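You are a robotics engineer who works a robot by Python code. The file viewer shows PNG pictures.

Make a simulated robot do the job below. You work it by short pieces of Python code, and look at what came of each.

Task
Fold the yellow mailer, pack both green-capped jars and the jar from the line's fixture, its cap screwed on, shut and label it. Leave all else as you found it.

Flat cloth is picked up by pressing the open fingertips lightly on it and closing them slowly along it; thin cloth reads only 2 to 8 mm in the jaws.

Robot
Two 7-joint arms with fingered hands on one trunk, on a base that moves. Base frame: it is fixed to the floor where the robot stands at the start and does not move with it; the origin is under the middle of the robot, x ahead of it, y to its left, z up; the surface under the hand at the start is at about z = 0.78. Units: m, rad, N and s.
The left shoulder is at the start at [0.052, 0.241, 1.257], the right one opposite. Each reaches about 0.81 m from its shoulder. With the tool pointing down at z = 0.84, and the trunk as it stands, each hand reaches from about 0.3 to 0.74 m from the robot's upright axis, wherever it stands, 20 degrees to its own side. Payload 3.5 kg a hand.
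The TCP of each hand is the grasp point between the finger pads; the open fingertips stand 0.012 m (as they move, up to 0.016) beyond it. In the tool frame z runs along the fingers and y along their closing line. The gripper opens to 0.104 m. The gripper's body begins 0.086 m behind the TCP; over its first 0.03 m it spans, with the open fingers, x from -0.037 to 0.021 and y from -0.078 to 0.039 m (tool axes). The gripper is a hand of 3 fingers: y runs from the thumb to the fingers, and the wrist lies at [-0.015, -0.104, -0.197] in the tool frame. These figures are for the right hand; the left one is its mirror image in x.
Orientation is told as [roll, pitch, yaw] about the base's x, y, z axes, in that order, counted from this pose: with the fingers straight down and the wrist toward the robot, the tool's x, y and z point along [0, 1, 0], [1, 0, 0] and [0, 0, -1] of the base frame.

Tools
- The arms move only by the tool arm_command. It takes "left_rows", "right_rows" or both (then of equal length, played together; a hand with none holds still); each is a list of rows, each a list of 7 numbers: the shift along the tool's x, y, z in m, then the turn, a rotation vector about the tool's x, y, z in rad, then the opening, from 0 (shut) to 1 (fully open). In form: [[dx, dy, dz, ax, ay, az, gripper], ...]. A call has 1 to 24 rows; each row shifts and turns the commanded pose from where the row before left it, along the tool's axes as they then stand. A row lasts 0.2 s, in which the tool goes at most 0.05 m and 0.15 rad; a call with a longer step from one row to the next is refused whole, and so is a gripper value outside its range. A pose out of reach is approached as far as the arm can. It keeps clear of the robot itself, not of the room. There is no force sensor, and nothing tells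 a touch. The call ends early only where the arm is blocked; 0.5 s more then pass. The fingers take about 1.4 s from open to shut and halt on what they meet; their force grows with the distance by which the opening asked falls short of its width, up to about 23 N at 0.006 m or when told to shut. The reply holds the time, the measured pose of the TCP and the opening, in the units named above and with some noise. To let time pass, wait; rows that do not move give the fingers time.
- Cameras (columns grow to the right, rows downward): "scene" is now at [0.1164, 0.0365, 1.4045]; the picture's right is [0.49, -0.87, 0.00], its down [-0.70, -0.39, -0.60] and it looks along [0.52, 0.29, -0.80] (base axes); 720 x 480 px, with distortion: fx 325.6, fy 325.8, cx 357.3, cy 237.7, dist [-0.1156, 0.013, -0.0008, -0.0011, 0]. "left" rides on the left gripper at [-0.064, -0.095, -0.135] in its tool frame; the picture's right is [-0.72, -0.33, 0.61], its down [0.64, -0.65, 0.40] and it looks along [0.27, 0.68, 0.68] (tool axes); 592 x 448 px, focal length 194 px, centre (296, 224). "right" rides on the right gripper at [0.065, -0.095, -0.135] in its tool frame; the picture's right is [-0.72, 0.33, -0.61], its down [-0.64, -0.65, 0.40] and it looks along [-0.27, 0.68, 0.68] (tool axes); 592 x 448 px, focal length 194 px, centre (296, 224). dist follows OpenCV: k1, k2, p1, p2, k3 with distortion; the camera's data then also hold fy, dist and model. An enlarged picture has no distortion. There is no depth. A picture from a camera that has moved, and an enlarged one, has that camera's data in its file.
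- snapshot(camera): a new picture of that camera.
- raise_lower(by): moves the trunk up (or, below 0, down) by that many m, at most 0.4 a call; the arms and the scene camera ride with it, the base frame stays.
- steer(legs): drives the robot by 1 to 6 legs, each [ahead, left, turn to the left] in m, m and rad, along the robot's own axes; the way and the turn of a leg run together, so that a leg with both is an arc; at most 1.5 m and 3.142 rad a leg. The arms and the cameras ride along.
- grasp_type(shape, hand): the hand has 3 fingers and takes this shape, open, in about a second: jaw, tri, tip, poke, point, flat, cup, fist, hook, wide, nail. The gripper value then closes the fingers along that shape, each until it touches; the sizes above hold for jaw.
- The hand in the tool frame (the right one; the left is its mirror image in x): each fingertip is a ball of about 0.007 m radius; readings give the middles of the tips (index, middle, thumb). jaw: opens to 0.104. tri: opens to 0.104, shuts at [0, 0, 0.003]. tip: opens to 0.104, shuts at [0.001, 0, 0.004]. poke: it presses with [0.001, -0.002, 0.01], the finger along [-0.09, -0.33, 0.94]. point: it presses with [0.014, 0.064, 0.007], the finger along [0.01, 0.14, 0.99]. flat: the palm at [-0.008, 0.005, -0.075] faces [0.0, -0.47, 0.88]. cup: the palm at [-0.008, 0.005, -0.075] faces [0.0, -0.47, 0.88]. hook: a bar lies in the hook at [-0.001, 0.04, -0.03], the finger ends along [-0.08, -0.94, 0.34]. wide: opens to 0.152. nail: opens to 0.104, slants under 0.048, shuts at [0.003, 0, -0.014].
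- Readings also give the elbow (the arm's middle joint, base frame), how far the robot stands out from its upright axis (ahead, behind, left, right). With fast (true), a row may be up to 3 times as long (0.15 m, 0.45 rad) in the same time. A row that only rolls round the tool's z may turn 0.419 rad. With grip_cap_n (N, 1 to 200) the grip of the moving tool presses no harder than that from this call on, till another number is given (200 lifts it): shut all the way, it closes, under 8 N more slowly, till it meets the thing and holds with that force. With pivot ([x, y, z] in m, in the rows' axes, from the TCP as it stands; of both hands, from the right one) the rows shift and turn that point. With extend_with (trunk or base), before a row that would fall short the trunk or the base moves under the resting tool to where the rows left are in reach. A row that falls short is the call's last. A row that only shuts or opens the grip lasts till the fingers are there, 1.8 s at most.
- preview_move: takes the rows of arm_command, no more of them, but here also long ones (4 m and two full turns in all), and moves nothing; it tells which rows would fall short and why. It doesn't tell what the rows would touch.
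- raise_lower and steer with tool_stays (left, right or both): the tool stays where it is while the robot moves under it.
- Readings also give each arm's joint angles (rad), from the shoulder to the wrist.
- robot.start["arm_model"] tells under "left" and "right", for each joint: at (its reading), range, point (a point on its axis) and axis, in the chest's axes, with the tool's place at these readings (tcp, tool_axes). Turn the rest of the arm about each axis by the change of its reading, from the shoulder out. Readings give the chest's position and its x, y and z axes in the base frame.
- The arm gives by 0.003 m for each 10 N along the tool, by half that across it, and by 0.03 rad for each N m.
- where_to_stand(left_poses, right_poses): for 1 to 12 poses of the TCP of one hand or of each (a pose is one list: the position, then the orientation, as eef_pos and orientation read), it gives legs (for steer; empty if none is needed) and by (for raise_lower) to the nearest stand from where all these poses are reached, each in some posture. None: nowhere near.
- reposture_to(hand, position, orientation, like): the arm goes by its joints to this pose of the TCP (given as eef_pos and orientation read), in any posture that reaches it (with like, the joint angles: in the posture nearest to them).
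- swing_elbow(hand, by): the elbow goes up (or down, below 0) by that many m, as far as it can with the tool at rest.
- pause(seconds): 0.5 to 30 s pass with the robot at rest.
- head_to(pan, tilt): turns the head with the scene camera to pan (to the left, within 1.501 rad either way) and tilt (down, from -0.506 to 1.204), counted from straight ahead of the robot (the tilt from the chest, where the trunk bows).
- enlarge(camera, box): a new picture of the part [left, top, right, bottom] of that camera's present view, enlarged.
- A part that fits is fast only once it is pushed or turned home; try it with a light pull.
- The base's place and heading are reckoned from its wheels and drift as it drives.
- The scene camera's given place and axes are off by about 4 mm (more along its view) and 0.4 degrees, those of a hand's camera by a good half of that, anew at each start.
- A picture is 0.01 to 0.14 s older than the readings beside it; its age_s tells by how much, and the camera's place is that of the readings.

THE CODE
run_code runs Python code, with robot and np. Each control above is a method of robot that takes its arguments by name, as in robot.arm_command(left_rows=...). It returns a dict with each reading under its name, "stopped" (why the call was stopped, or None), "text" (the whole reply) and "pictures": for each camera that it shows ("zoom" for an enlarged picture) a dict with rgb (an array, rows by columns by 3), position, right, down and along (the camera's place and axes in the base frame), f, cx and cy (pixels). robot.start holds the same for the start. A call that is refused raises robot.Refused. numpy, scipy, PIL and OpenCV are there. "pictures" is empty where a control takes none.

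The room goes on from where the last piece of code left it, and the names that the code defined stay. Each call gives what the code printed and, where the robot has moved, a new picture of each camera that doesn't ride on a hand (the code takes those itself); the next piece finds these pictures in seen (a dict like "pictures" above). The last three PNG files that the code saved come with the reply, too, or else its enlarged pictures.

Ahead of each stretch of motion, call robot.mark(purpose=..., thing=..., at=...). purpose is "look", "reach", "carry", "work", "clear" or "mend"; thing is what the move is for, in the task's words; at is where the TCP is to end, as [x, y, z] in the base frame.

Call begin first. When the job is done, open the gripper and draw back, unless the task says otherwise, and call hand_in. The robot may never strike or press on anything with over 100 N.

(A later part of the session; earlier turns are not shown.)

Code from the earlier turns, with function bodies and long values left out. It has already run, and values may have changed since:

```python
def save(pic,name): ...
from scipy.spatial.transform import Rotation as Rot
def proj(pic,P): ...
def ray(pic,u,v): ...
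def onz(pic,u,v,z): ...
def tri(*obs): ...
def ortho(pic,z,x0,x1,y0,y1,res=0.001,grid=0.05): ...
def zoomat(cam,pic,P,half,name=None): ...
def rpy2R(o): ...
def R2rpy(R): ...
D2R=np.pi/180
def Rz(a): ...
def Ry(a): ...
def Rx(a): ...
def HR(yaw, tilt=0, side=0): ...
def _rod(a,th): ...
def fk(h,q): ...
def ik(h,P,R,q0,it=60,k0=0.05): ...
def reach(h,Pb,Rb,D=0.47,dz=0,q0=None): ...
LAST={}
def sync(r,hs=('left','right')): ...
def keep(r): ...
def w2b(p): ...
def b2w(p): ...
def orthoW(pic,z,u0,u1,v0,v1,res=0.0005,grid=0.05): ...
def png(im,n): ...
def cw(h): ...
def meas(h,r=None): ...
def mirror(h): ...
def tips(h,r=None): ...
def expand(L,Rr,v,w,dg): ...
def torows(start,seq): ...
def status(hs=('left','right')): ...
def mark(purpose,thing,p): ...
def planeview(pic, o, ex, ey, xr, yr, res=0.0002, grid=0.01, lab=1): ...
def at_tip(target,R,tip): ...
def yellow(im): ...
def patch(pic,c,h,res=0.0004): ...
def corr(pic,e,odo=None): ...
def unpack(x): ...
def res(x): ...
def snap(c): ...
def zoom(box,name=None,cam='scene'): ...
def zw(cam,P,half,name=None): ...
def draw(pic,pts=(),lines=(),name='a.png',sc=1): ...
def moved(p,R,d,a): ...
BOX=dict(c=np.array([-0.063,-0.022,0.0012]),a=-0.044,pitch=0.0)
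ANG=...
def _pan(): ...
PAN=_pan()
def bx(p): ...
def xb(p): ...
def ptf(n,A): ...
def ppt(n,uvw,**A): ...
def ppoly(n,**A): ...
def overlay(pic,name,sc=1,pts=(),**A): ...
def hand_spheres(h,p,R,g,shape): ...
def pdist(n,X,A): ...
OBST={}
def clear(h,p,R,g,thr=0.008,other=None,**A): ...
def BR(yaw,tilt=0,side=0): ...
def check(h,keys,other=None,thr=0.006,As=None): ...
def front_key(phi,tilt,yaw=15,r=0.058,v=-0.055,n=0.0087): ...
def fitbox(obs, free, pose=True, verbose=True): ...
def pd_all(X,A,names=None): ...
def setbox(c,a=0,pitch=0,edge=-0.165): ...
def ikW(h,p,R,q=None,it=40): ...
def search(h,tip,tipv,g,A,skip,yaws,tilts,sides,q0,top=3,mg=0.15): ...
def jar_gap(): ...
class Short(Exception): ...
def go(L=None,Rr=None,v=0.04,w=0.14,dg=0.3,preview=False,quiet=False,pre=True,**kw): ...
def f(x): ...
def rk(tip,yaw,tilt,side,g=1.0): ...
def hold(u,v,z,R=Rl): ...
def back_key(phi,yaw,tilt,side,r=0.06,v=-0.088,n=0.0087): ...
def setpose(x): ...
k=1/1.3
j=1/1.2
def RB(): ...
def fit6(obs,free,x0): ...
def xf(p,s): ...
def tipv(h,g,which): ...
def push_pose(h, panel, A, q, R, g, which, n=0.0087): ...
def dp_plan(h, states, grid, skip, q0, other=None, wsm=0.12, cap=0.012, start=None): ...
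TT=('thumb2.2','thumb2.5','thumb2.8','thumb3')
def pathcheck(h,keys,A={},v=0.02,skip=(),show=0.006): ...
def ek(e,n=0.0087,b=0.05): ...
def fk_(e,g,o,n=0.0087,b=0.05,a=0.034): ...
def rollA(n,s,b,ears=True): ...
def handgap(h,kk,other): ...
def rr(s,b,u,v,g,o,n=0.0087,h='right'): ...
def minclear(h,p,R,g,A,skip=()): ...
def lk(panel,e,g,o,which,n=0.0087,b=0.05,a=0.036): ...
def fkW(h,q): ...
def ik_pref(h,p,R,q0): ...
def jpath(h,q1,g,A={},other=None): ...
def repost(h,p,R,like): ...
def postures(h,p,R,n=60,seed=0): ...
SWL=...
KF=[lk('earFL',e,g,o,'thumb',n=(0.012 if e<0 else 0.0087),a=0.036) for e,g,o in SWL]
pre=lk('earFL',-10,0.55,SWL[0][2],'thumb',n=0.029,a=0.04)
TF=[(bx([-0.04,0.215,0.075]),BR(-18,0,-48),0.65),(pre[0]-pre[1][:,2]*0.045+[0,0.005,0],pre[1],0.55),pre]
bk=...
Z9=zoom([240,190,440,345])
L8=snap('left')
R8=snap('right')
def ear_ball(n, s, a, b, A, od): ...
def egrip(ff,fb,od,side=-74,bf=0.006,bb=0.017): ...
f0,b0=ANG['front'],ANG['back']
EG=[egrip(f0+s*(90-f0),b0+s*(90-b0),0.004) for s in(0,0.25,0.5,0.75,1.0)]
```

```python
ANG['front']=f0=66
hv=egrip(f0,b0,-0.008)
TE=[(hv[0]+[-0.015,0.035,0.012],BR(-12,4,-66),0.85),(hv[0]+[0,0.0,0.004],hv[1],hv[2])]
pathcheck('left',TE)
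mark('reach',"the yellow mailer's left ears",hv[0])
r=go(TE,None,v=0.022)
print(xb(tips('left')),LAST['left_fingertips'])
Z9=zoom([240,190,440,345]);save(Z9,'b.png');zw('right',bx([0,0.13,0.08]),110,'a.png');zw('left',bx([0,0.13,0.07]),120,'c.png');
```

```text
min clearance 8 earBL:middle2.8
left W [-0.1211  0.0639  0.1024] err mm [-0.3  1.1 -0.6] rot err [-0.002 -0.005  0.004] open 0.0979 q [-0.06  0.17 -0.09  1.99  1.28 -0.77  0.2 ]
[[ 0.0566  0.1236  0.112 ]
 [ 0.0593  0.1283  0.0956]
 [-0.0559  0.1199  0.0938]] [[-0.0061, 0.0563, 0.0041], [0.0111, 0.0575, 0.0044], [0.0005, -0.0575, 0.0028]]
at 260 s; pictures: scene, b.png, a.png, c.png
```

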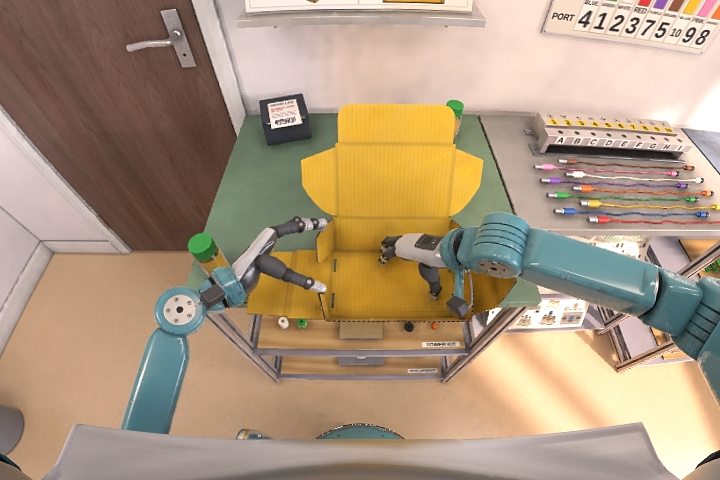

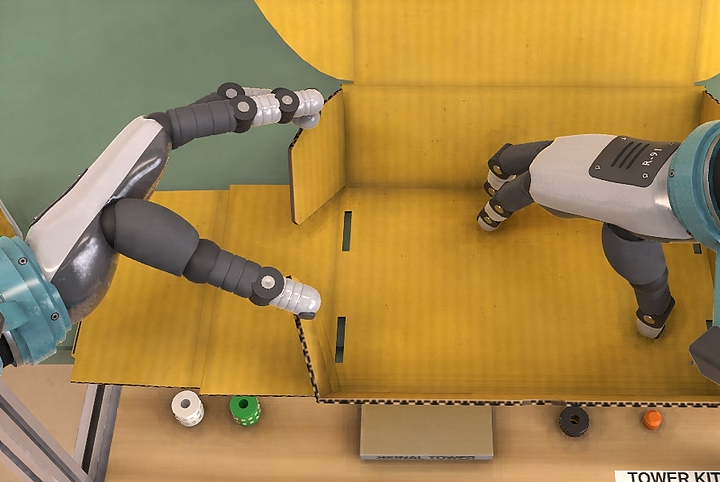

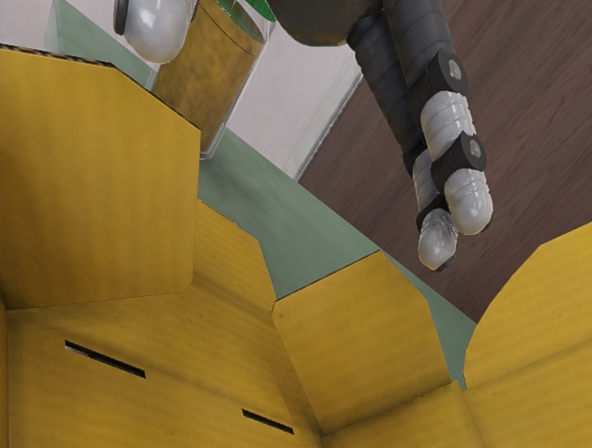

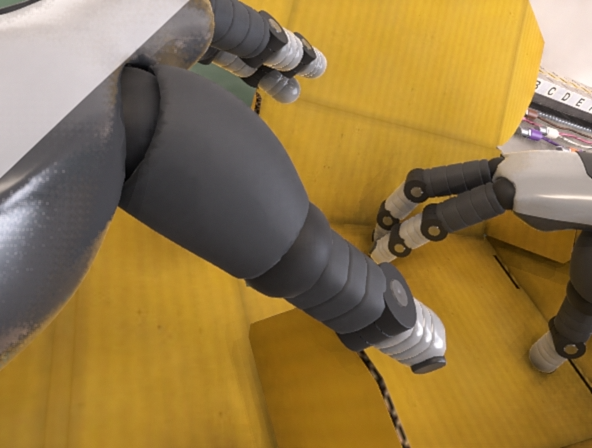

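```python
def eg(s,od=0.0035,dv=-0.004):
    kk=egrip(f0+s*(90-f0),b0+s*(90-b0),od);return (kk[0]+[0,dv,0],kk[1],kk[2])
mark('work',"the yellow mailer's left ears",eg(1)[0])
r=go([eg(0)],None,v=0.006);print(xb(tips('left')))
r=go([eg(s) for s in(0.15,0.3,0.45,0.6)],None,v=0.003,dg=0.07);print(xb(tips('left')))
A=dict(front=f0+0.6*(90-f0),back=b0+0.6*(90-b0))
Z9=zoom([240,170,520,357]);overlay(Z9,'b.png',1.3,**A);R8=snap('right');overlay(R8,'a.png',1.2,**A)
```

```text
left W [-0.1222  0.059   0.0888] err mm [-1.3  0.2  1.3] rot err [-0.001 -0.006  0.001] open 0.0987 q [-0.06  0.22 -0.14  1.94  1.33 -0.7   0.16]
[[ 0.0568  0.1195  0.098 ]
 [ 0.0583  0.1238  0.0822]
 [-0.0582  0.1154  0.0802]]
left W [-0.1267  0.0587  0.0794] err mm [-2.3 -0.  -0.3] rot err [ 0.    -0.008 -0.002] open 0.0389 q [-0.09  0.23 -0.18  1.94  1.36 -0.6   0.08]
[[ 0.0202  0.1178  0.0868]
 [ 0.0238  0.1231  0.0712]
 [-0.0267  0.1166  0.0758]]
at 267 s; pictures: scene, b.png, a.png
```

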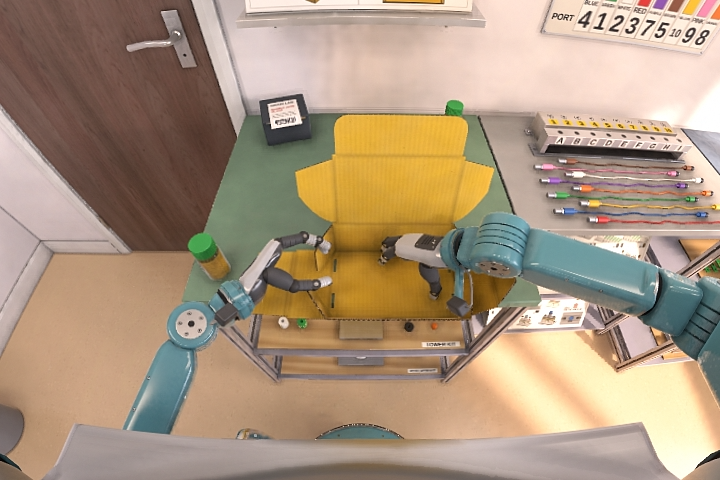

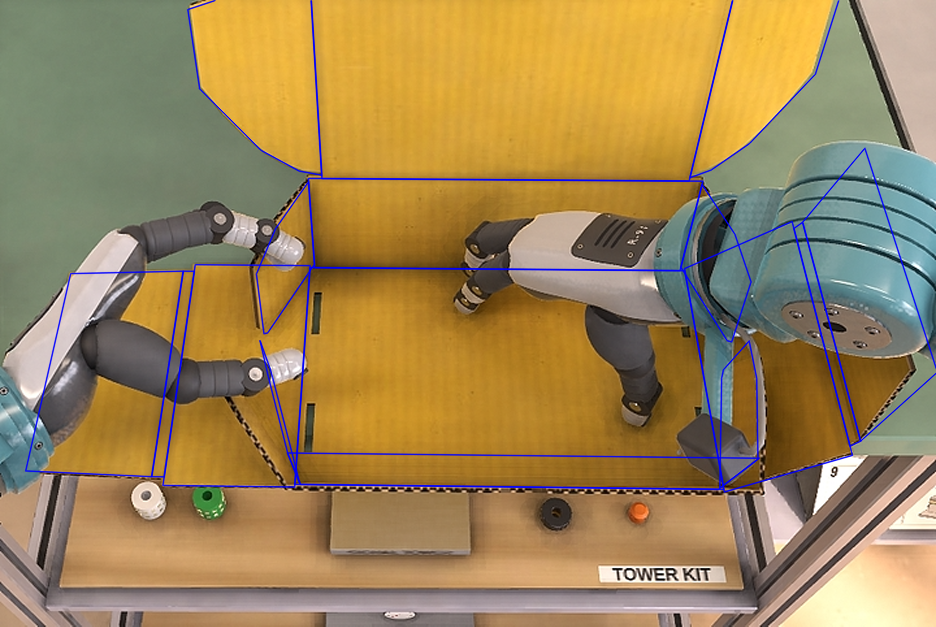

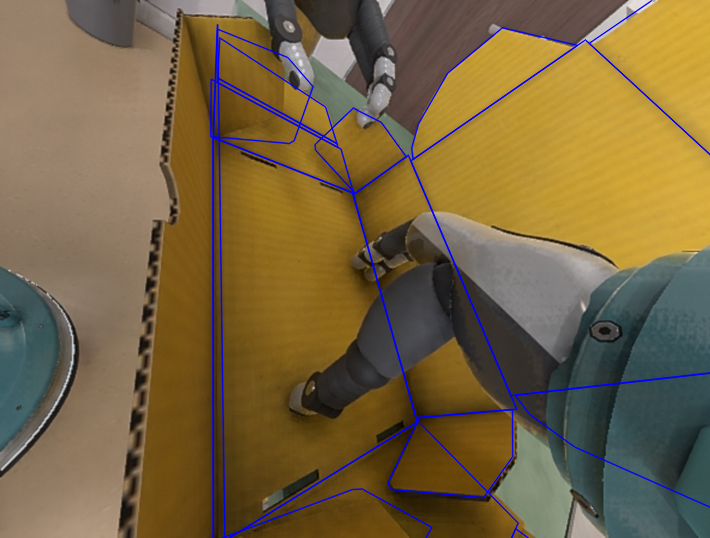

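```python
def egrip2(T,M,side):
    def pts(g):
        y=0.0065+0.0515*g;return np.array([0,-y-0.004*(1-g),-0.008]),np.array([0.011,y+0.010*(1-g),-0.012])
    gs=np.linspace(0,1,201);g=gs[np.argmin([abs(np.linalg.norm(pts(g)[1]-pts(g)[0])-np.linalg.norm(M-T)) for g in gs])]
    t,m=pts(g);R=BR(0,0,side);d=R@(m-t);ax=np.cross(d,M-T);R=_rod(ax/np.linalg.norm(ax),np.arctan2(np.linalg.norm(ax),d@(M-T)))@R
    return (M-R@m,R,float(g))
p,R,g=cw('left');y=0.0065+0.0515*g;Mnow=p+R@[0.011,y+0.010*(1-g),-0.012];print('M now',xb(Mnow),'T now',xb(p+R@[0,-y,-0.008]))
ANG['earBL']=63
M78=ear_ball('earBL',1,0,0.017,dict(back=77.5),0);print(xb(M78),Mnow-M78)
dM=Mnow-M78
def MM(fb,ex=0): return ear_ball('earBL',1,0,0.017,dict(back=fb),ex)+dM
def TT_(ff,od): return ppt('earFL',[-(0.141+0.0078),0.115+0.02,0],front=ff,earFL=66)-[0,0,od]
KE=[egrip2(bx([-0.035,0.126,0.093]),MM(79,0.0005),-77),egrip2(bx([-0.062,0.124,0.097]),MM(82,0.001),-80),egrip2(TT_(68,-0.007),MM(85,0.001),-82),egrip2(TT_(68,0.004),MM(86,0.001),-82)]
for kk,fb in zip(KE,(79,82,85,86)):print(np.round(xb(kk[0]),3),round(kk[2],2),np.round(R2rpy(Rz(-BOX['a'])@kk[1])/D2R),clear('left',*kk,other=cw('right'),front=68,back=fb,earFL=64),ikW('left',kk[0],kk[1])[1:])
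go(KE,None,preview=True);
```

```text
M now [0.0319 0.1387 0.0765] T now [-0.0327  0.1255  0.0765]
[0.0333 0.1426 0.0779] [-0.0015 -0.0039 -0.0014]
[-0.003  0.121  0.087] 0.46 [-77.   7.   5.] ['earBL:middle2.0 -5'] (np.float64(1.4708313936009703e-16), np.float64(0.5190390523875001))
[-0.017  0.121  0.088] 0.72 [-80.   9.   6.] ['earBL:middle2.0 -5'] (np.float64(1.6384842906179232e-16), np.float64(0.49354199872922333))
[-0.03   0.12   0.082] 0.9 [-81.   3.   5.] ['earFL:thumb2.8 5', 'earBL:middle2.0 -5'] (np.float64(3.5003290715367267e-16), np.float64(0.5384140738784395))
[-0.031  0.12   0.076] 0.88 [-81.  -3.   5.] ['front:thumb2.8 7', 'earFL:thumb2.8 -5', 'earBL:middle2.0 -5'] (np.float64(2.178375828705291e-16), np.float64(0.5901528956144255))
5 rows; every row is in reach
at 269 s; pictures: scene
```

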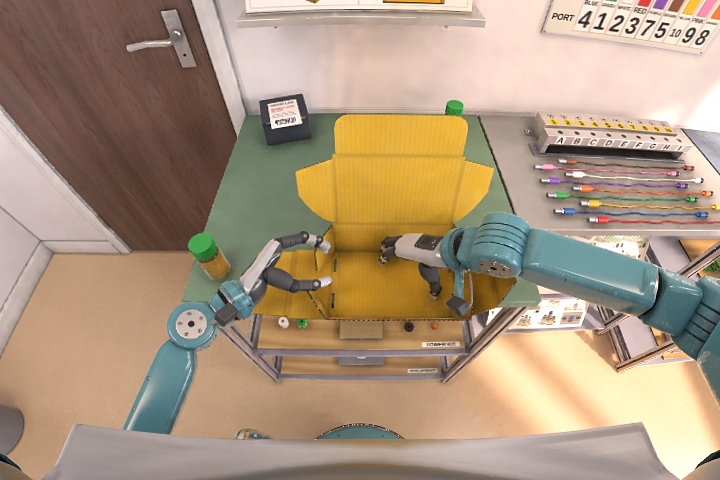

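```python
mark('mend',"the yellow mailer's left front ear",KE[2][0])
r=go(KE[:3],None,v=0.004,dg=0.045,w=0.05);print(xb(tips('left')))
A=dict(front=67,back=85,earFL=64)
Z9=zoom([240,170,440,340]);overlay(Z9,'b.png',1.3,**A);R8=snap('right');overlay(R8,'a.png',1.2,**A)
```

```text
left W [-0.1526  0.0613  0.0851] err mm [-0.7  2.6  2.3] rot err [ 0.003 -0.016  0.006] open 0.0953 q [-0.18  0.22 -0.14  1.98  1.42 -0.65  0.23]
[[ 0.0235  0.124   0.0882]
 [ 0.0281  0.1271  0.0688]
 [-0.0847  0.1149  0.0854]]
at 276 s; pictures: scene, b.png, a.png
```

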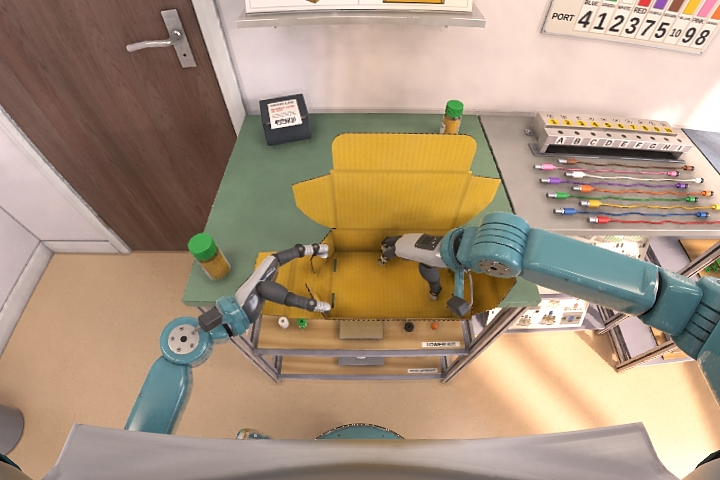

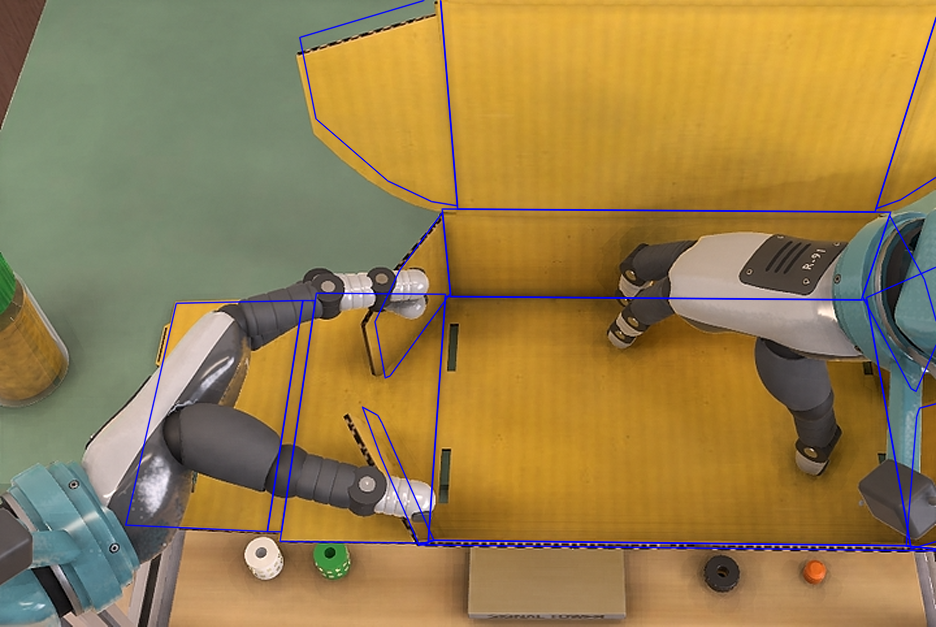

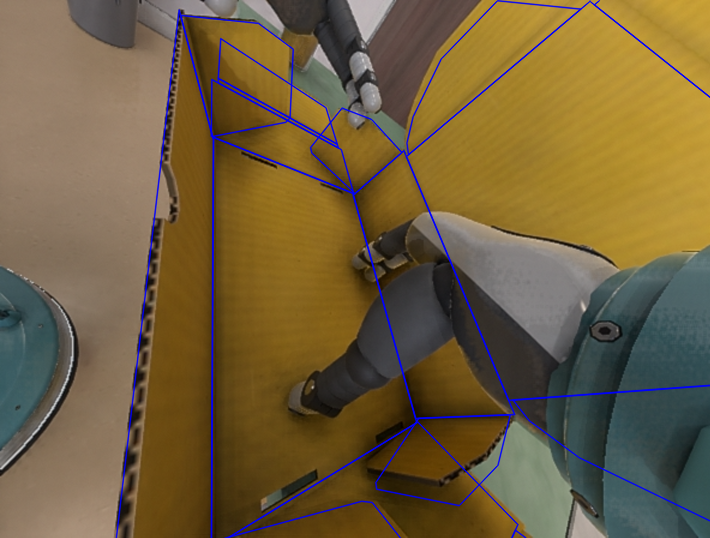

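```python
def TT_(ff,od): return ppt('earFL',[-(0.141+0.0078),0.115+0.02,0],front=ff,earFL=60)-[0,0.002,od]
KE=[egrip2(TT_(68,0.0055),MM(86,0.001),-82),egrip2(TT_(75,0.0055),MM(86.5,0.001),-82),egrip2(TT_(83,0.0055),MM(87,0.001),-82),egrip2(TT_(91,0.0055),MM(87,0.001),-82)]
mark('work',"the yellow mailer's left front ear",KE[-1][0])
r=go(KE,None,v=0.003,dg=0.04,w=0.04);print(xb(tips('left')))
A=dict(front=89,back=88,earFL=60)
Z9=zoom([240,170,440,340]);overlay(Z9,'b.png',1.3,**A);R8=snap('right');overlay(R8,'a.png',1.2,**A)
```

```text
left W [-0.1417  0.0595  0.0749] err mm [-2.7  1.3  0.2] rot err [-0.    -0.005 -0.001] open 0.0362 q [-0.16  0.21 -0.17  1.9   1.61 -0.56 -0.09]
[[-0.0007  0.1218  0.08  ]
 [ 0.0072  0.1239  0.0659]
 [-0.032   0.1199  0.0753]]
at 283 s; pictures: scene, b.png, a.png
```

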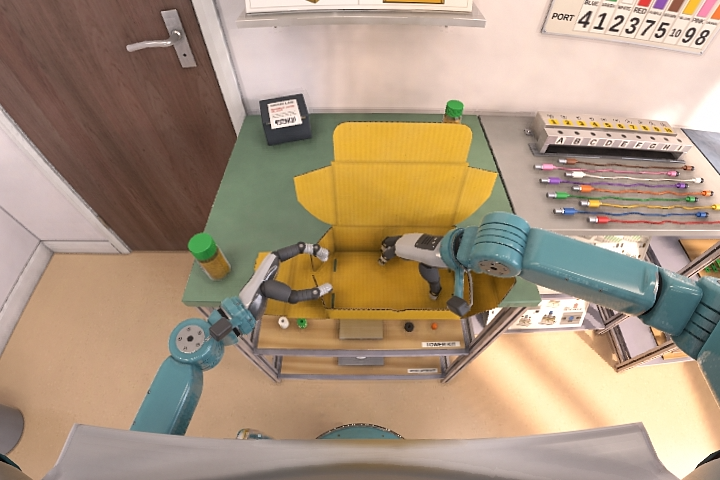

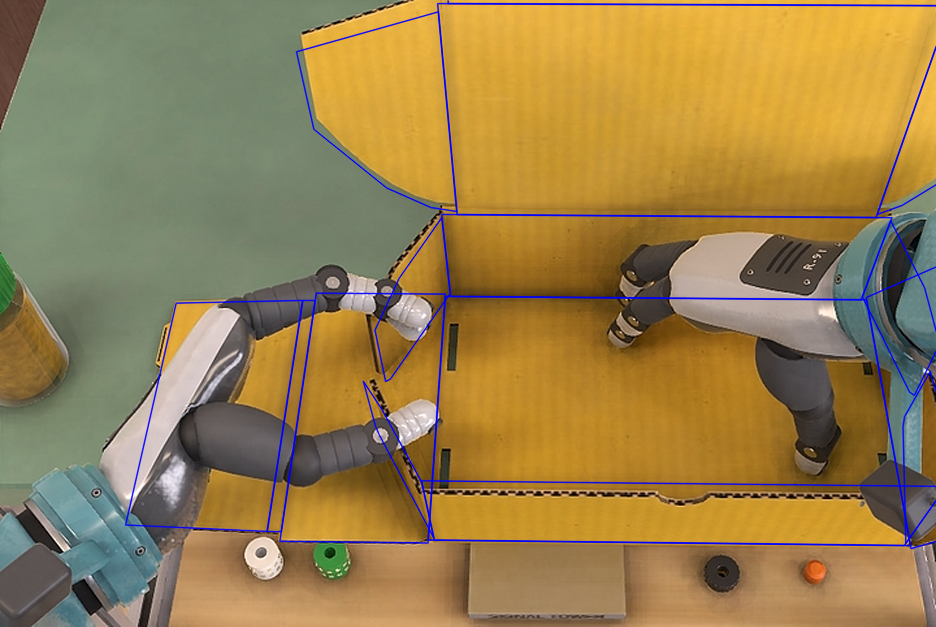

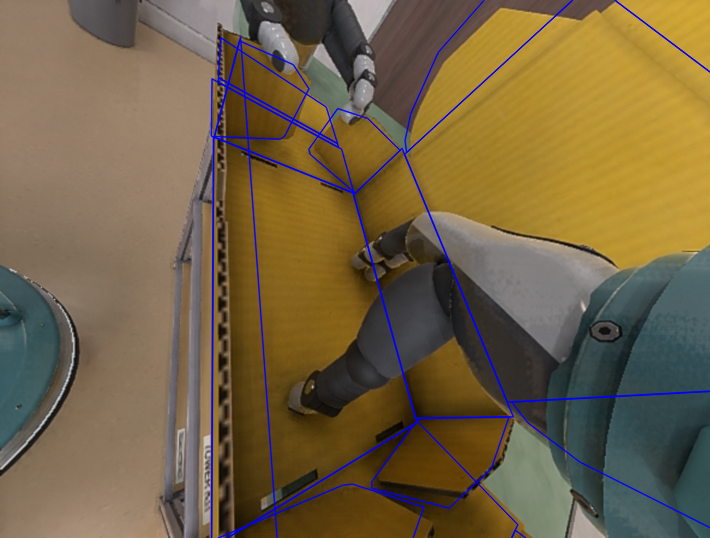

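```python
import inspect
status()
print(ANG, BOX)
p=snap('scene'); save(p,'s.png')
```

```text
left W [-0.1417  0.0595  0.0749] err mm [-2.7  1.3  0.2] rot err [-0.    -0.005 -0.001] open 0.0362 q [-0.16  0.21 -0.17  1.9   1.61 -0.56 -0.09]
right W [-0.1133 -0.0911  0.0128] err mm [2.3 0.7 6.7] rot err [-0.006 -0.001  0.002] open 0.0919 q [ 0.91  0.76 -1.28  1.97  0.71 -0.88  0.37]
{'front': 66, 'back': np.float64(58.703663726822306), 'lid': np.float64(-0.4177960518801712), 'tuck': 0.0, 'earFL': np.float64(72.72247708914628), 'earFR': 82, 'earBL': 63, 'earBR': 76, 'dustL': 0.0, 'dustR': np.float64(-15.968459510749573), 'sideL': 0.0, 'sideR': 45, 'stripL': 0.0, 'stripR': 18.5, 'innerL': 0.0, 'innerR': 18.5} {'c': array([-0.1236, -0.0619,  0.0012]), 'a': np.float64(-0.01263345073520342), 'pitch': 0, 'roll': 0}
at 285 s; pictures: s.png
```

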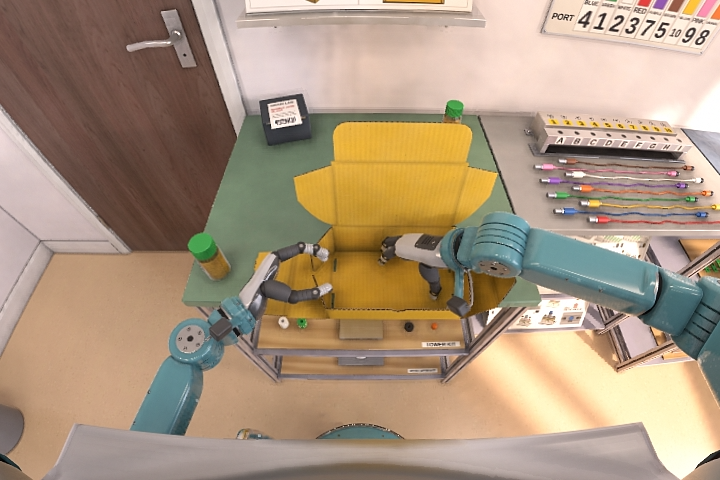

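```python
print(PAN); print(OBST)
Z=zoom([240,150,540,350],'z.png','scene')
pl=snap('left');save(pl,'l.png');pr=snap('right');save(pr,'r.png')
```

```text
{'base': (None, None, None, [(-0.0715, -0.118), (0.0715, -0.118), (0.0715, 0.118), (-0.0715, 0.118)]), 'front': ('base', (-0.0715, 0), (0, 1), [(-0.0715, -0.115), (-0.144, -0.115), (-0.144, 0.115), (-0.0715, 0.115)]), 'back': ('base', (0.0715, 0), (0, -1), [(0.0715, -0.115), (0.1445, -0.115), (0.1445, 0.115), (0.0715, 0.115)]), 'lid': ('back', (0.1445, 0), (0, -1), [(0.1445, -0.107), (0.2835, -0.107), (0.2835, 0.107), (0.1445, 0.107)]), 'tuck': ('lid', (0.2835, 0), (0, -1), [(0.2835, -0.1025), (0.337, -0.1025), (0.352, -0.087), (0.352, 0.087), (0.337, 0.1025), (0.2835, 0.1025)]), 'earFL': ('front', (0, 0.115), (1, 0), [(-0.0745, 0.115), (-0.0745, 0.178), (-0.078, 0.182), (-0.127, 0.182), (-0.14, 0.157), (-0.142, 0.115)]), 'earBL': ('back', (0, 0.115), (1, 0), [(0.0745, 0.115), (0.0745, 0.178), (0.078, 0.182), (0.127, 0.182), (0.14, 0.157), (0.142, 0.115)]), 'dustL': ('lid', (0, 0.107), (1, 0), [(0.147, 0.107), (0.15, 0.12), (0.165, 0.141), (0.207, 0.171), (0.256, 0.171), (0.279, 0.107)]), 'sideL': ('base', (0, 0.118), (1, 0), [(-0.073, 0.118), (-0.073, 0.191), (0.073, 0.191), (0.073, 0.118)]), 'stripL': ('sideL', (0, 0.191), (1, 0), [(-0.068, 0.191), (-0.068, 0.198), (0.068, 0.198), (0.068, 0.191)]), 'innerL': ('stripL', (0, 0.198), (1, 0), [(-0.068, 0.198), (-0.0655, 0.269), (0.0655, 0.269), (0.068, 0.198)]), 'earFR': ('front', (0, -0.115), (-1, 0), [(-0.0745, -0.115), (-0.0745, -0.178), (-0.078, -0.182), (-0.127, -0.182), (-0.14, -0.157), (-0.142, -0.115)]), 'earBR': ('back', (0, -0.115), (-1, 0), [(0.0745, -0.115), (0.0745, -0.178), (0.078, -0.182), (0.127, -0.182), (0.14, -0.157), (0.142, -0.115)]), 'dustR': ('lid',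 (0, -0.107), (-1, 0), [(0.147, -0.107), (0.15, -0.12), (0.165, -0.141), (0.207, -0.171), (0.256, -0.171), (0.279, -0.107)]), 'sideR': ('base', (0, -0.118), (-1, 0), [(-0.073, -0.118), (-0.073, -0.191), (0.073, -0.191), (0.073, -0.118)]), 'stripR': ('sideR', (0, -0.191), (-1, 0), [(-0.068, -0.191), (-0.068, -0.198), (0.068, -0.198), (0.068, -0.191)]), 'innerR': ('stripR', (0, -0.198), (-1, 0), [(-0.068, -0.198), (-0.0655, -0.269), (0.0655, -0.269), (0.068, -0.198)])}
{'jarL': ([-0.098, 0.279, 0], [-0.098, 0.279, 0.085], 0.023), 'jarR': ([0.32, -0.24, 0], [0.32, -0.24, 0.085], 0.023)}
at 288 s; pictures: z.png, l.png, r.png
```

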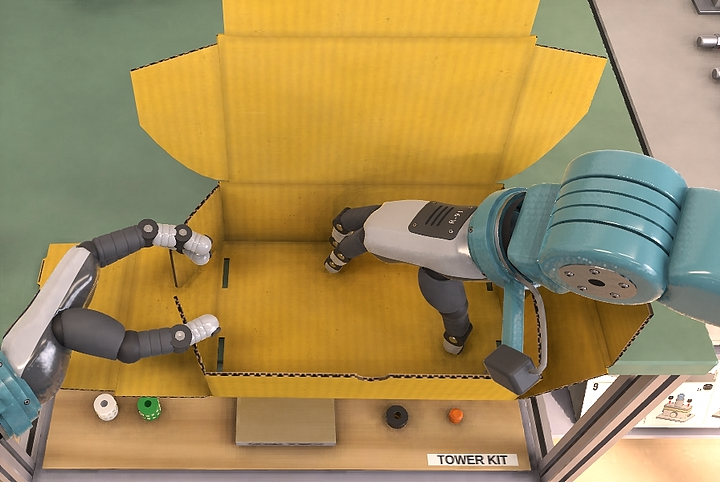

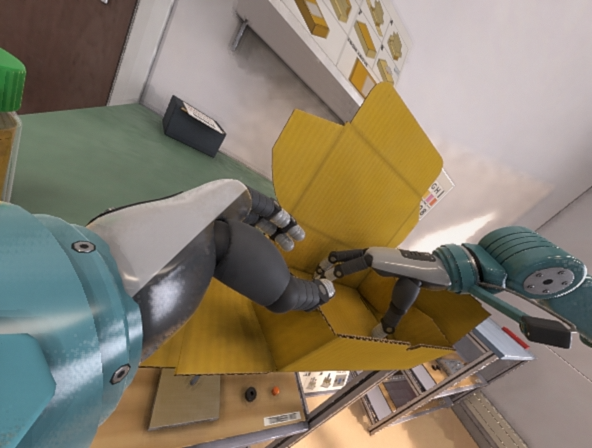

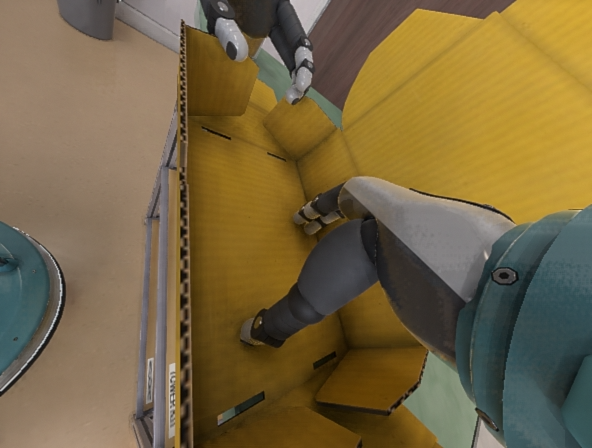

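```python
print(Z['rgb'].shape)
overlay(Z,'a.png',1.5,front=85,back=85,earFL=62,earBL=62)
overlay(pr,'b.png',1.8,front=85,back=85,earFL=62,earBL=62)
```

```text
(482, 720, 3)
at 288 s; pictures: a.png, b.png
```

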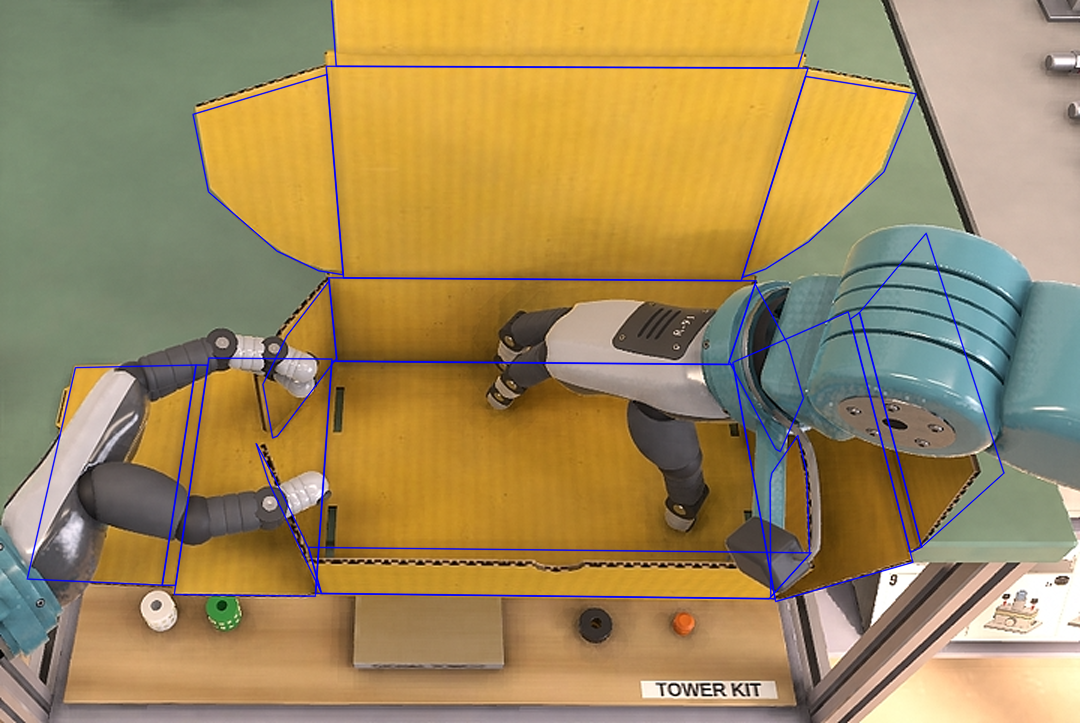

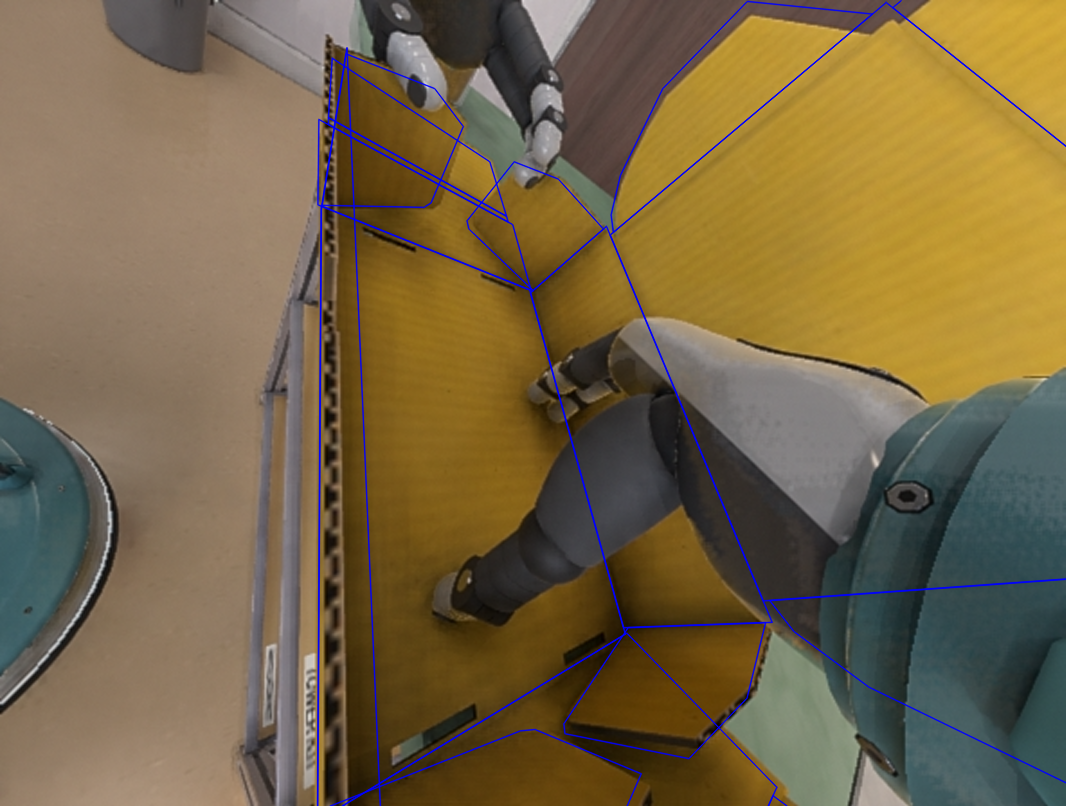

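```python
kk=egrip2(TT_(98,0.0055),MM(91,0.001),-82)
print(kk[0],kk[2],cw('left')[0],cw('left')[2], Rot.from_matrix(cw('left')[1].T@kk[1]).magnitude())
mark('work','yellow mailer',kk[0])
go([kk],None,v=0.004,dg=0.05)
Z=zoom([240,150,540,350],None,'scene');pr=snap('right')
overlay(Z,'a.png',1.5,front=89,back=89,earFL=62,earBL=62)
overlay(pr,'b.png',1.8,front=89,back=89,earFL=62,earBL=62)
```

```text
[-0.137   0.0581  0.0713] 0.365 [-0.1391  0.0582  0.0747] 0.52 0.03316696991295727
left W [-0.1374  0.0586  0.0734] err mm [-0.5  0.6  2.1] rot err [-0.005 -0.005  0.001] open 0.0262 q [-0.16  0.23 -0.2   1.9   1.6  -0.5  -0.08]
at 292 s; pictures: scene, a.png, b.png
```

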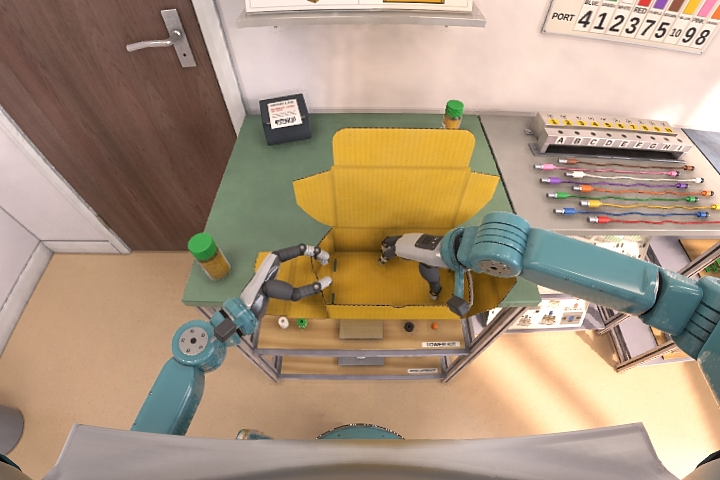

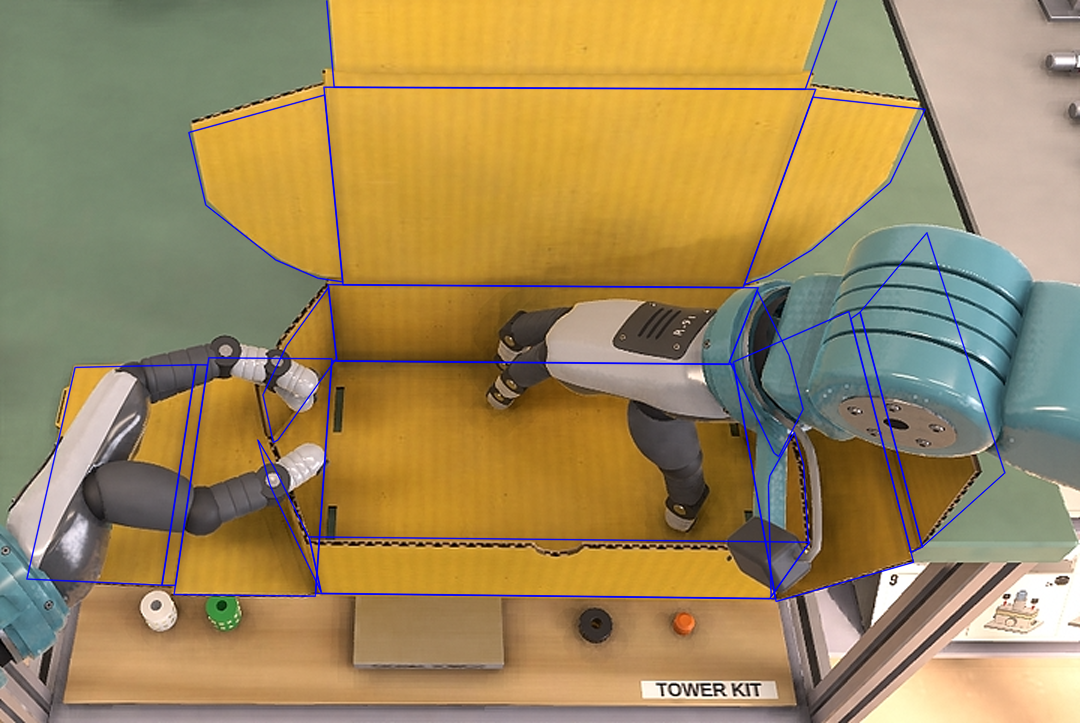

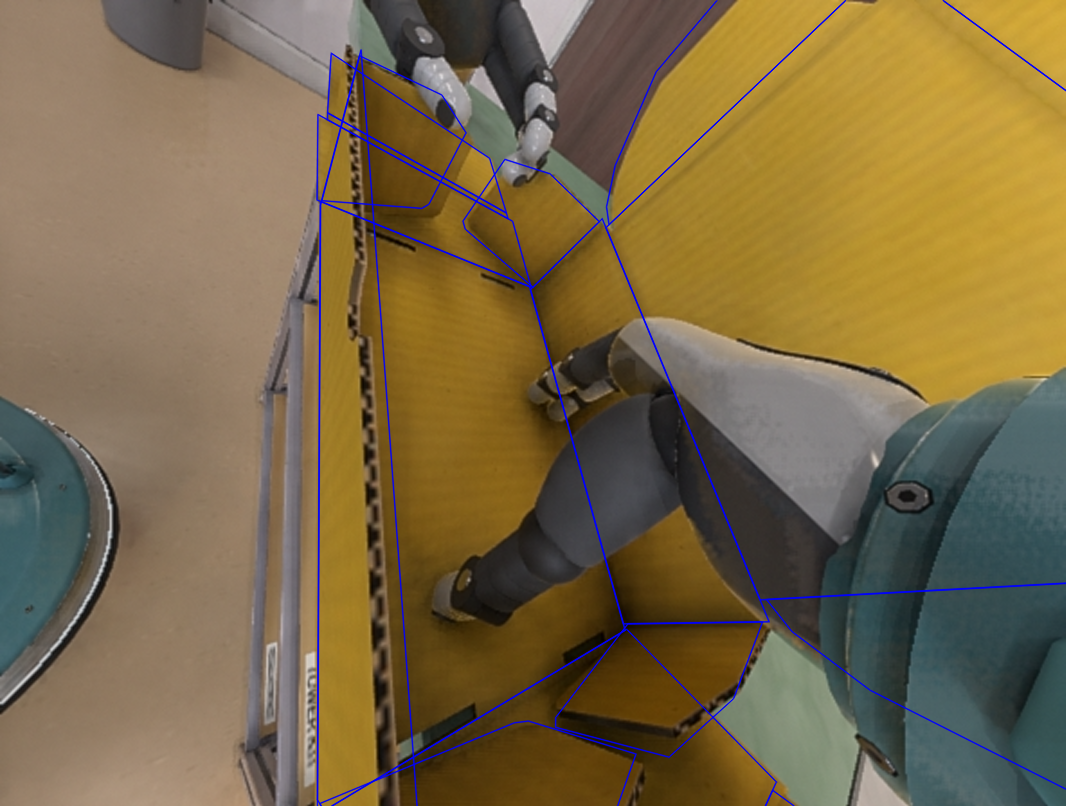

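```python
ANG.update(front=87.5,back=90,earFL=66,earBL=62)
k=1/1.5
obs=[(Z,978*k,472*k,'innerR',(-0.0655,-0.269)),(Z,914*k,559*k,'sideR',(-0.073,-0.191))]
fitbox(obs,['sideR','innerR'],pose=False)
j=1/1.8
fitbox([(pr,558*j,713*j,'earBR',(0.0745,-0.180)),(pr,678*j,735*j,'earBR',(0.127,-0.182))],['earBR'],pose=False)
fitbox([(pr,643*j,765*j,'earFR',(-0.127,-0.182))],['earFR'],pose=False)
b=ANG['stripR']+ANG['innerR'];ANG['stripR']=ANG['innerR']=b/2;print(ANG['sideR'],b)
seq=[(46,50,-.035,.253,.4,(76,43,0)),(62,52,-.035,.253,.4,(76,40,0)),(78,58,-.03,.253,.4,(74,35,0)),(92,70,-.03,.253,.4,(70,30,0)),(92,90,-.03,.253,.4,(68,27,0)),(91,115,-.03,.25,.3,(60,18,0)),(90,148,-.025,.247,.05,(45,6,0))]
q=np.array(LAST['right_joint_angles']) if 'right_joint_angles' in LAST else None
print([x for x in LAST.keys()])
for s in seq:
    kk=rr(*s);A=rollA('R',s[0],s[1]);print(s[:2],np.round(kk[0],3),clear('right',*kk,other=cw('left'),**A))
```

```text
c [-0.1236 -0.0619  0.0012] a -0.7 deg {'sideR': np.float64(45.4), 'innerR': np.float64(27.2)} res mm [0.2 1.5]
c [-0.1236 -0.0619  0.0012] a -0.7 deg {'earBR': np.float64(78.5)} res mm [4.  6.5]
c [-0.1236 -0.0619  0.0012] a -0.7 deg {'earFR': np.float64(80.9)} res mm [1.]
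45.36604455806214 45.73557804870197
['stopped', 'text', 'time_s', 'left_eef_pos', 'left_orientation', 'left_opening', 'left_shape', 'left_fingertips', 'left_joint angles', 'left_elbow', 'right_eef_pos', 'right_orientation', 'right_opening', 'right_shape', 'right_fingertips', 'right_joint angles', 'right_elbow', "left joints allow a turn about the tool's z of", 'trunk travel left (down, up)', 'robot x, y, heading', 'stands out', 'chest position', 'chest axes', 'head pan, tilt', 'pictures']
(46, 50) [-0.156 -0.217  0.137] ['innerR:thumb3.0 -1']
(62, 52) [-0.155 -0.18   0.146] ['innerR:thumb3.0 -1']
(78, 58) [-0.148 -0.138  0.142] ['innerR:thumb3.0 -1']
(92, 70) [-0.146 -0.101  0.121] ['innerR:thumb3.0 -0']
(92, 90) [-0.145 -0.094  0.1  ] ['innerR:thumb3.0 -0']
(91, 115) [-0.143 -0.103  0.072] ['innerR:thumb3.0 -0']
(90, 148) [-0.143 -0.133  0.042] ['stripR:thumb1.2 7', 'innerR:thumb3.0 -0']
at 292 s; pictures: none, as the robot has not moved
```

```python
def qnow(h): return np.array(LAST[h+'_joint angles'],float)
def ikpath(h,keys,q=None):
    q=qnow(h) if q is None else q
    for kk in keys:
        q,e,m=ikW(h,kk[0],kk[1],q,it=40);print(np.round(kk[0],3),np.round(q,2),'e %.4f m %.2f'%(e,m),'elbow z %.2f'%fkW(h,q)[2][3][2])
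    return q
k3=rr(46,46,-.035,.253,.4,(76,43,0),n=0.018)
K=[((-0.120,-0.092,0.06),BR(54,4,0),0.75),((-0.135,-0.11,0.13),BR(62,16,0),0.5),((-0.153,-0.195,0.185),BR(74,36,0),0.4),(k3[0]+[0,0,0.025],k3[1],0.4),k3]
pathcheck('right',K)
ikpath('right',K+[rr(*s) for s in seq]);
```

```text
min clearance 7 innerR:thumb3.0
[-0.12  -0.092  0.06 ] [ 0.97  0.82 -1.23  2.09  0.83 -0.91  0.3 ] e 0.0000 m 0.43 elbow z 0.26
[-0.135 -0.11   0.13 ] [ 0.99  1.06 -1.15  2.23  1.12 -0.67  0.05] e 0.0000 m 0.28 elbow z 0.30
[-0.153 -0.195  0.185] [ 0.44  1.35 -0.59  2.08  2.51 -0.66 -1.41] e 0.0000 m 0.36 elbow z 0.33
[-0.156 -0.23   0.162] [ 0.05  1.04 -0.06  1.89  2.37 -1.02 -1.44] e 0.0000 m 0.49 elbow z 0.25
[-0.156 -0.23   0.137] [ 0.05  0.82  0.06  1.84  2.16 -1.19 -1.36] e 0.0000 m 0.68 elbow z 0.19
[-0.156 -0.217  0.137] [ 0.06  0.72  0.1   1.87  2.05 -1.24 -1.29] e 0.0000 m 0.65 elbow z 0.17
[-0.155 -0.18   0.146] [ 0.11  0.69  0.03  1.99  1.91 -1.18 -1.13] e 0.0000 m 0.53 elbow z 0.17
[-0.148 -0.138  0.142] [ 0.19  0.69 -0.13  2.08  1.7  -1.06 -0.94] e 0.0000 m 0.43 elbow z 0.17
[-0.146 -0.101  0.121] [ 0.24  0.67 -0.3   2.14  1.42 -0.96 -0.71] e 0.0000 m 0.37 elbow z 0.16
[-0.145 -0.094  0.1  ] [ 0.25  0.66 -0.37  2.14  1.3  -0.93 -0.64] e 0.0000 m 0.38 elbow z 0.16
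[-0.143 -0.103  0.072] [ 0.26  0.67 -0.45  2.18  0.99 -0.97 -0.35] e 0.0000 m 0.34 elbow z 0.16
[-0.143 -0.133  0.042] [ 0.27  0.64 -0.5   2.21  0.66 -1.16  0.01] e 0.0000 m 0.31 elbow z 0.16
at 292 s; pictures: none, as the robot has not moved
```

```python
mark('reach','yellow mailer',k3[0])
go(None,K,v=[0.03,0.04,0.04,0.03,0.02])
Z=zoom([240,150,540,350],None,'scene');pr=snap('right');pl=snap('left')
overlay(Z,'a.png',1.5)
overlay(pr,'b.png',1.8)
```

```text
right W [-0.1557 -0.2298  0.1359] err mm [ 0.4  0.2 -0.7] rot err [ 0.003 -0.003  0.   ] open 0.0405 q [ 0.21  1.24 -0.46  1.83  2.7  -0.88 -1.78]
at 296 s; pictures: scene, a.png, b.png
```

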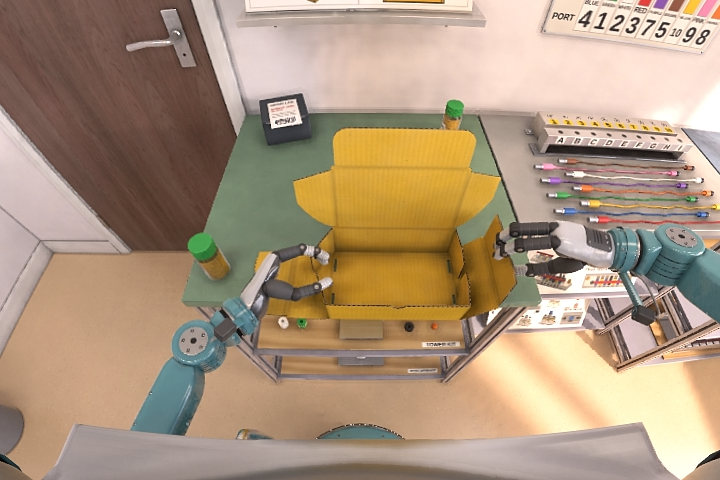

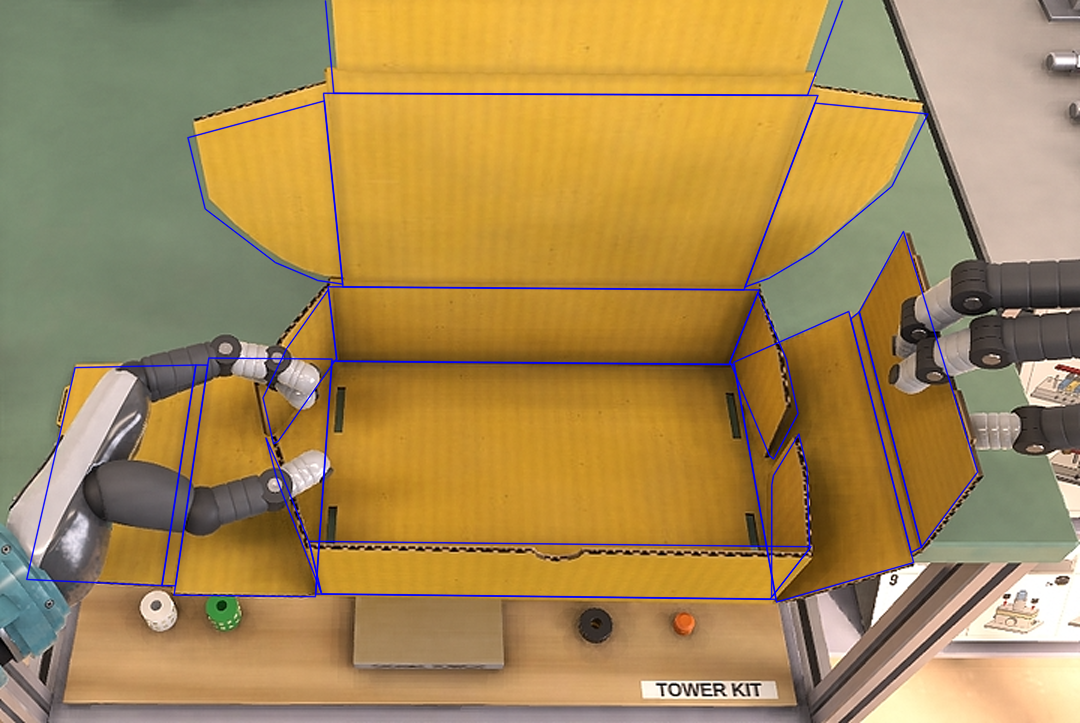

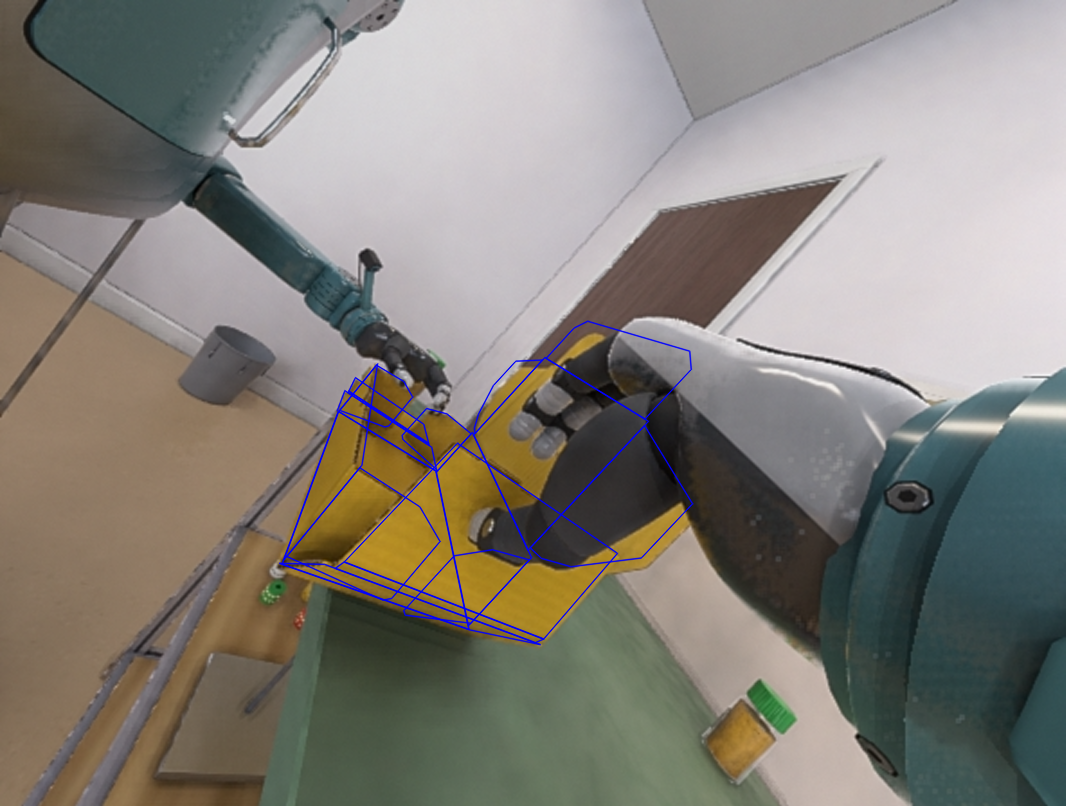

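```python
K=[rr(*s) for s in seq[:5]]
mark('work','yellow mailer',K[-1][0])
go(None,K,v=0.018)
status()
Z=zoom([240,150,540,350],None,'scene');pr=snap('right');pl=snap('left')
A=rollA('R',92,90)
overlay(Z,'a.png',1.5,**A)
overlay(pr,'b.png',1.8,**A)
overlay(pl,'c.png',1.8,**A)
```

```text
right W [-0.1446 -0.0952  0.1018] err mm [ 0.3 -1.   1.5] rot err [ 0.004 -0.003  0.003] open 0.0405 q [ 0.7   1.03 -1.    2.13  1.42 -0.45 -0.49]
left W [-0.1379  0.0592  0.0755] err mm [-1.   1.1  4.2] rot err [-0.005 -0.004  0.003] open 0.0341 q [-0.16  0.23 -0.2   1.91  1.59 -0.49 -0.06]
right W [-0.1446 -0.0952  0.1018] err mm [ 0.3 -1.   1.5] rot err [ 0.004 -0.003  0.003] open 0.0405 q [ 0.7   1.03 -1.    2.13  1.42 -0.45 -0.49]
at 299 s; pictures: scene, a.png, b.png, c.png
```

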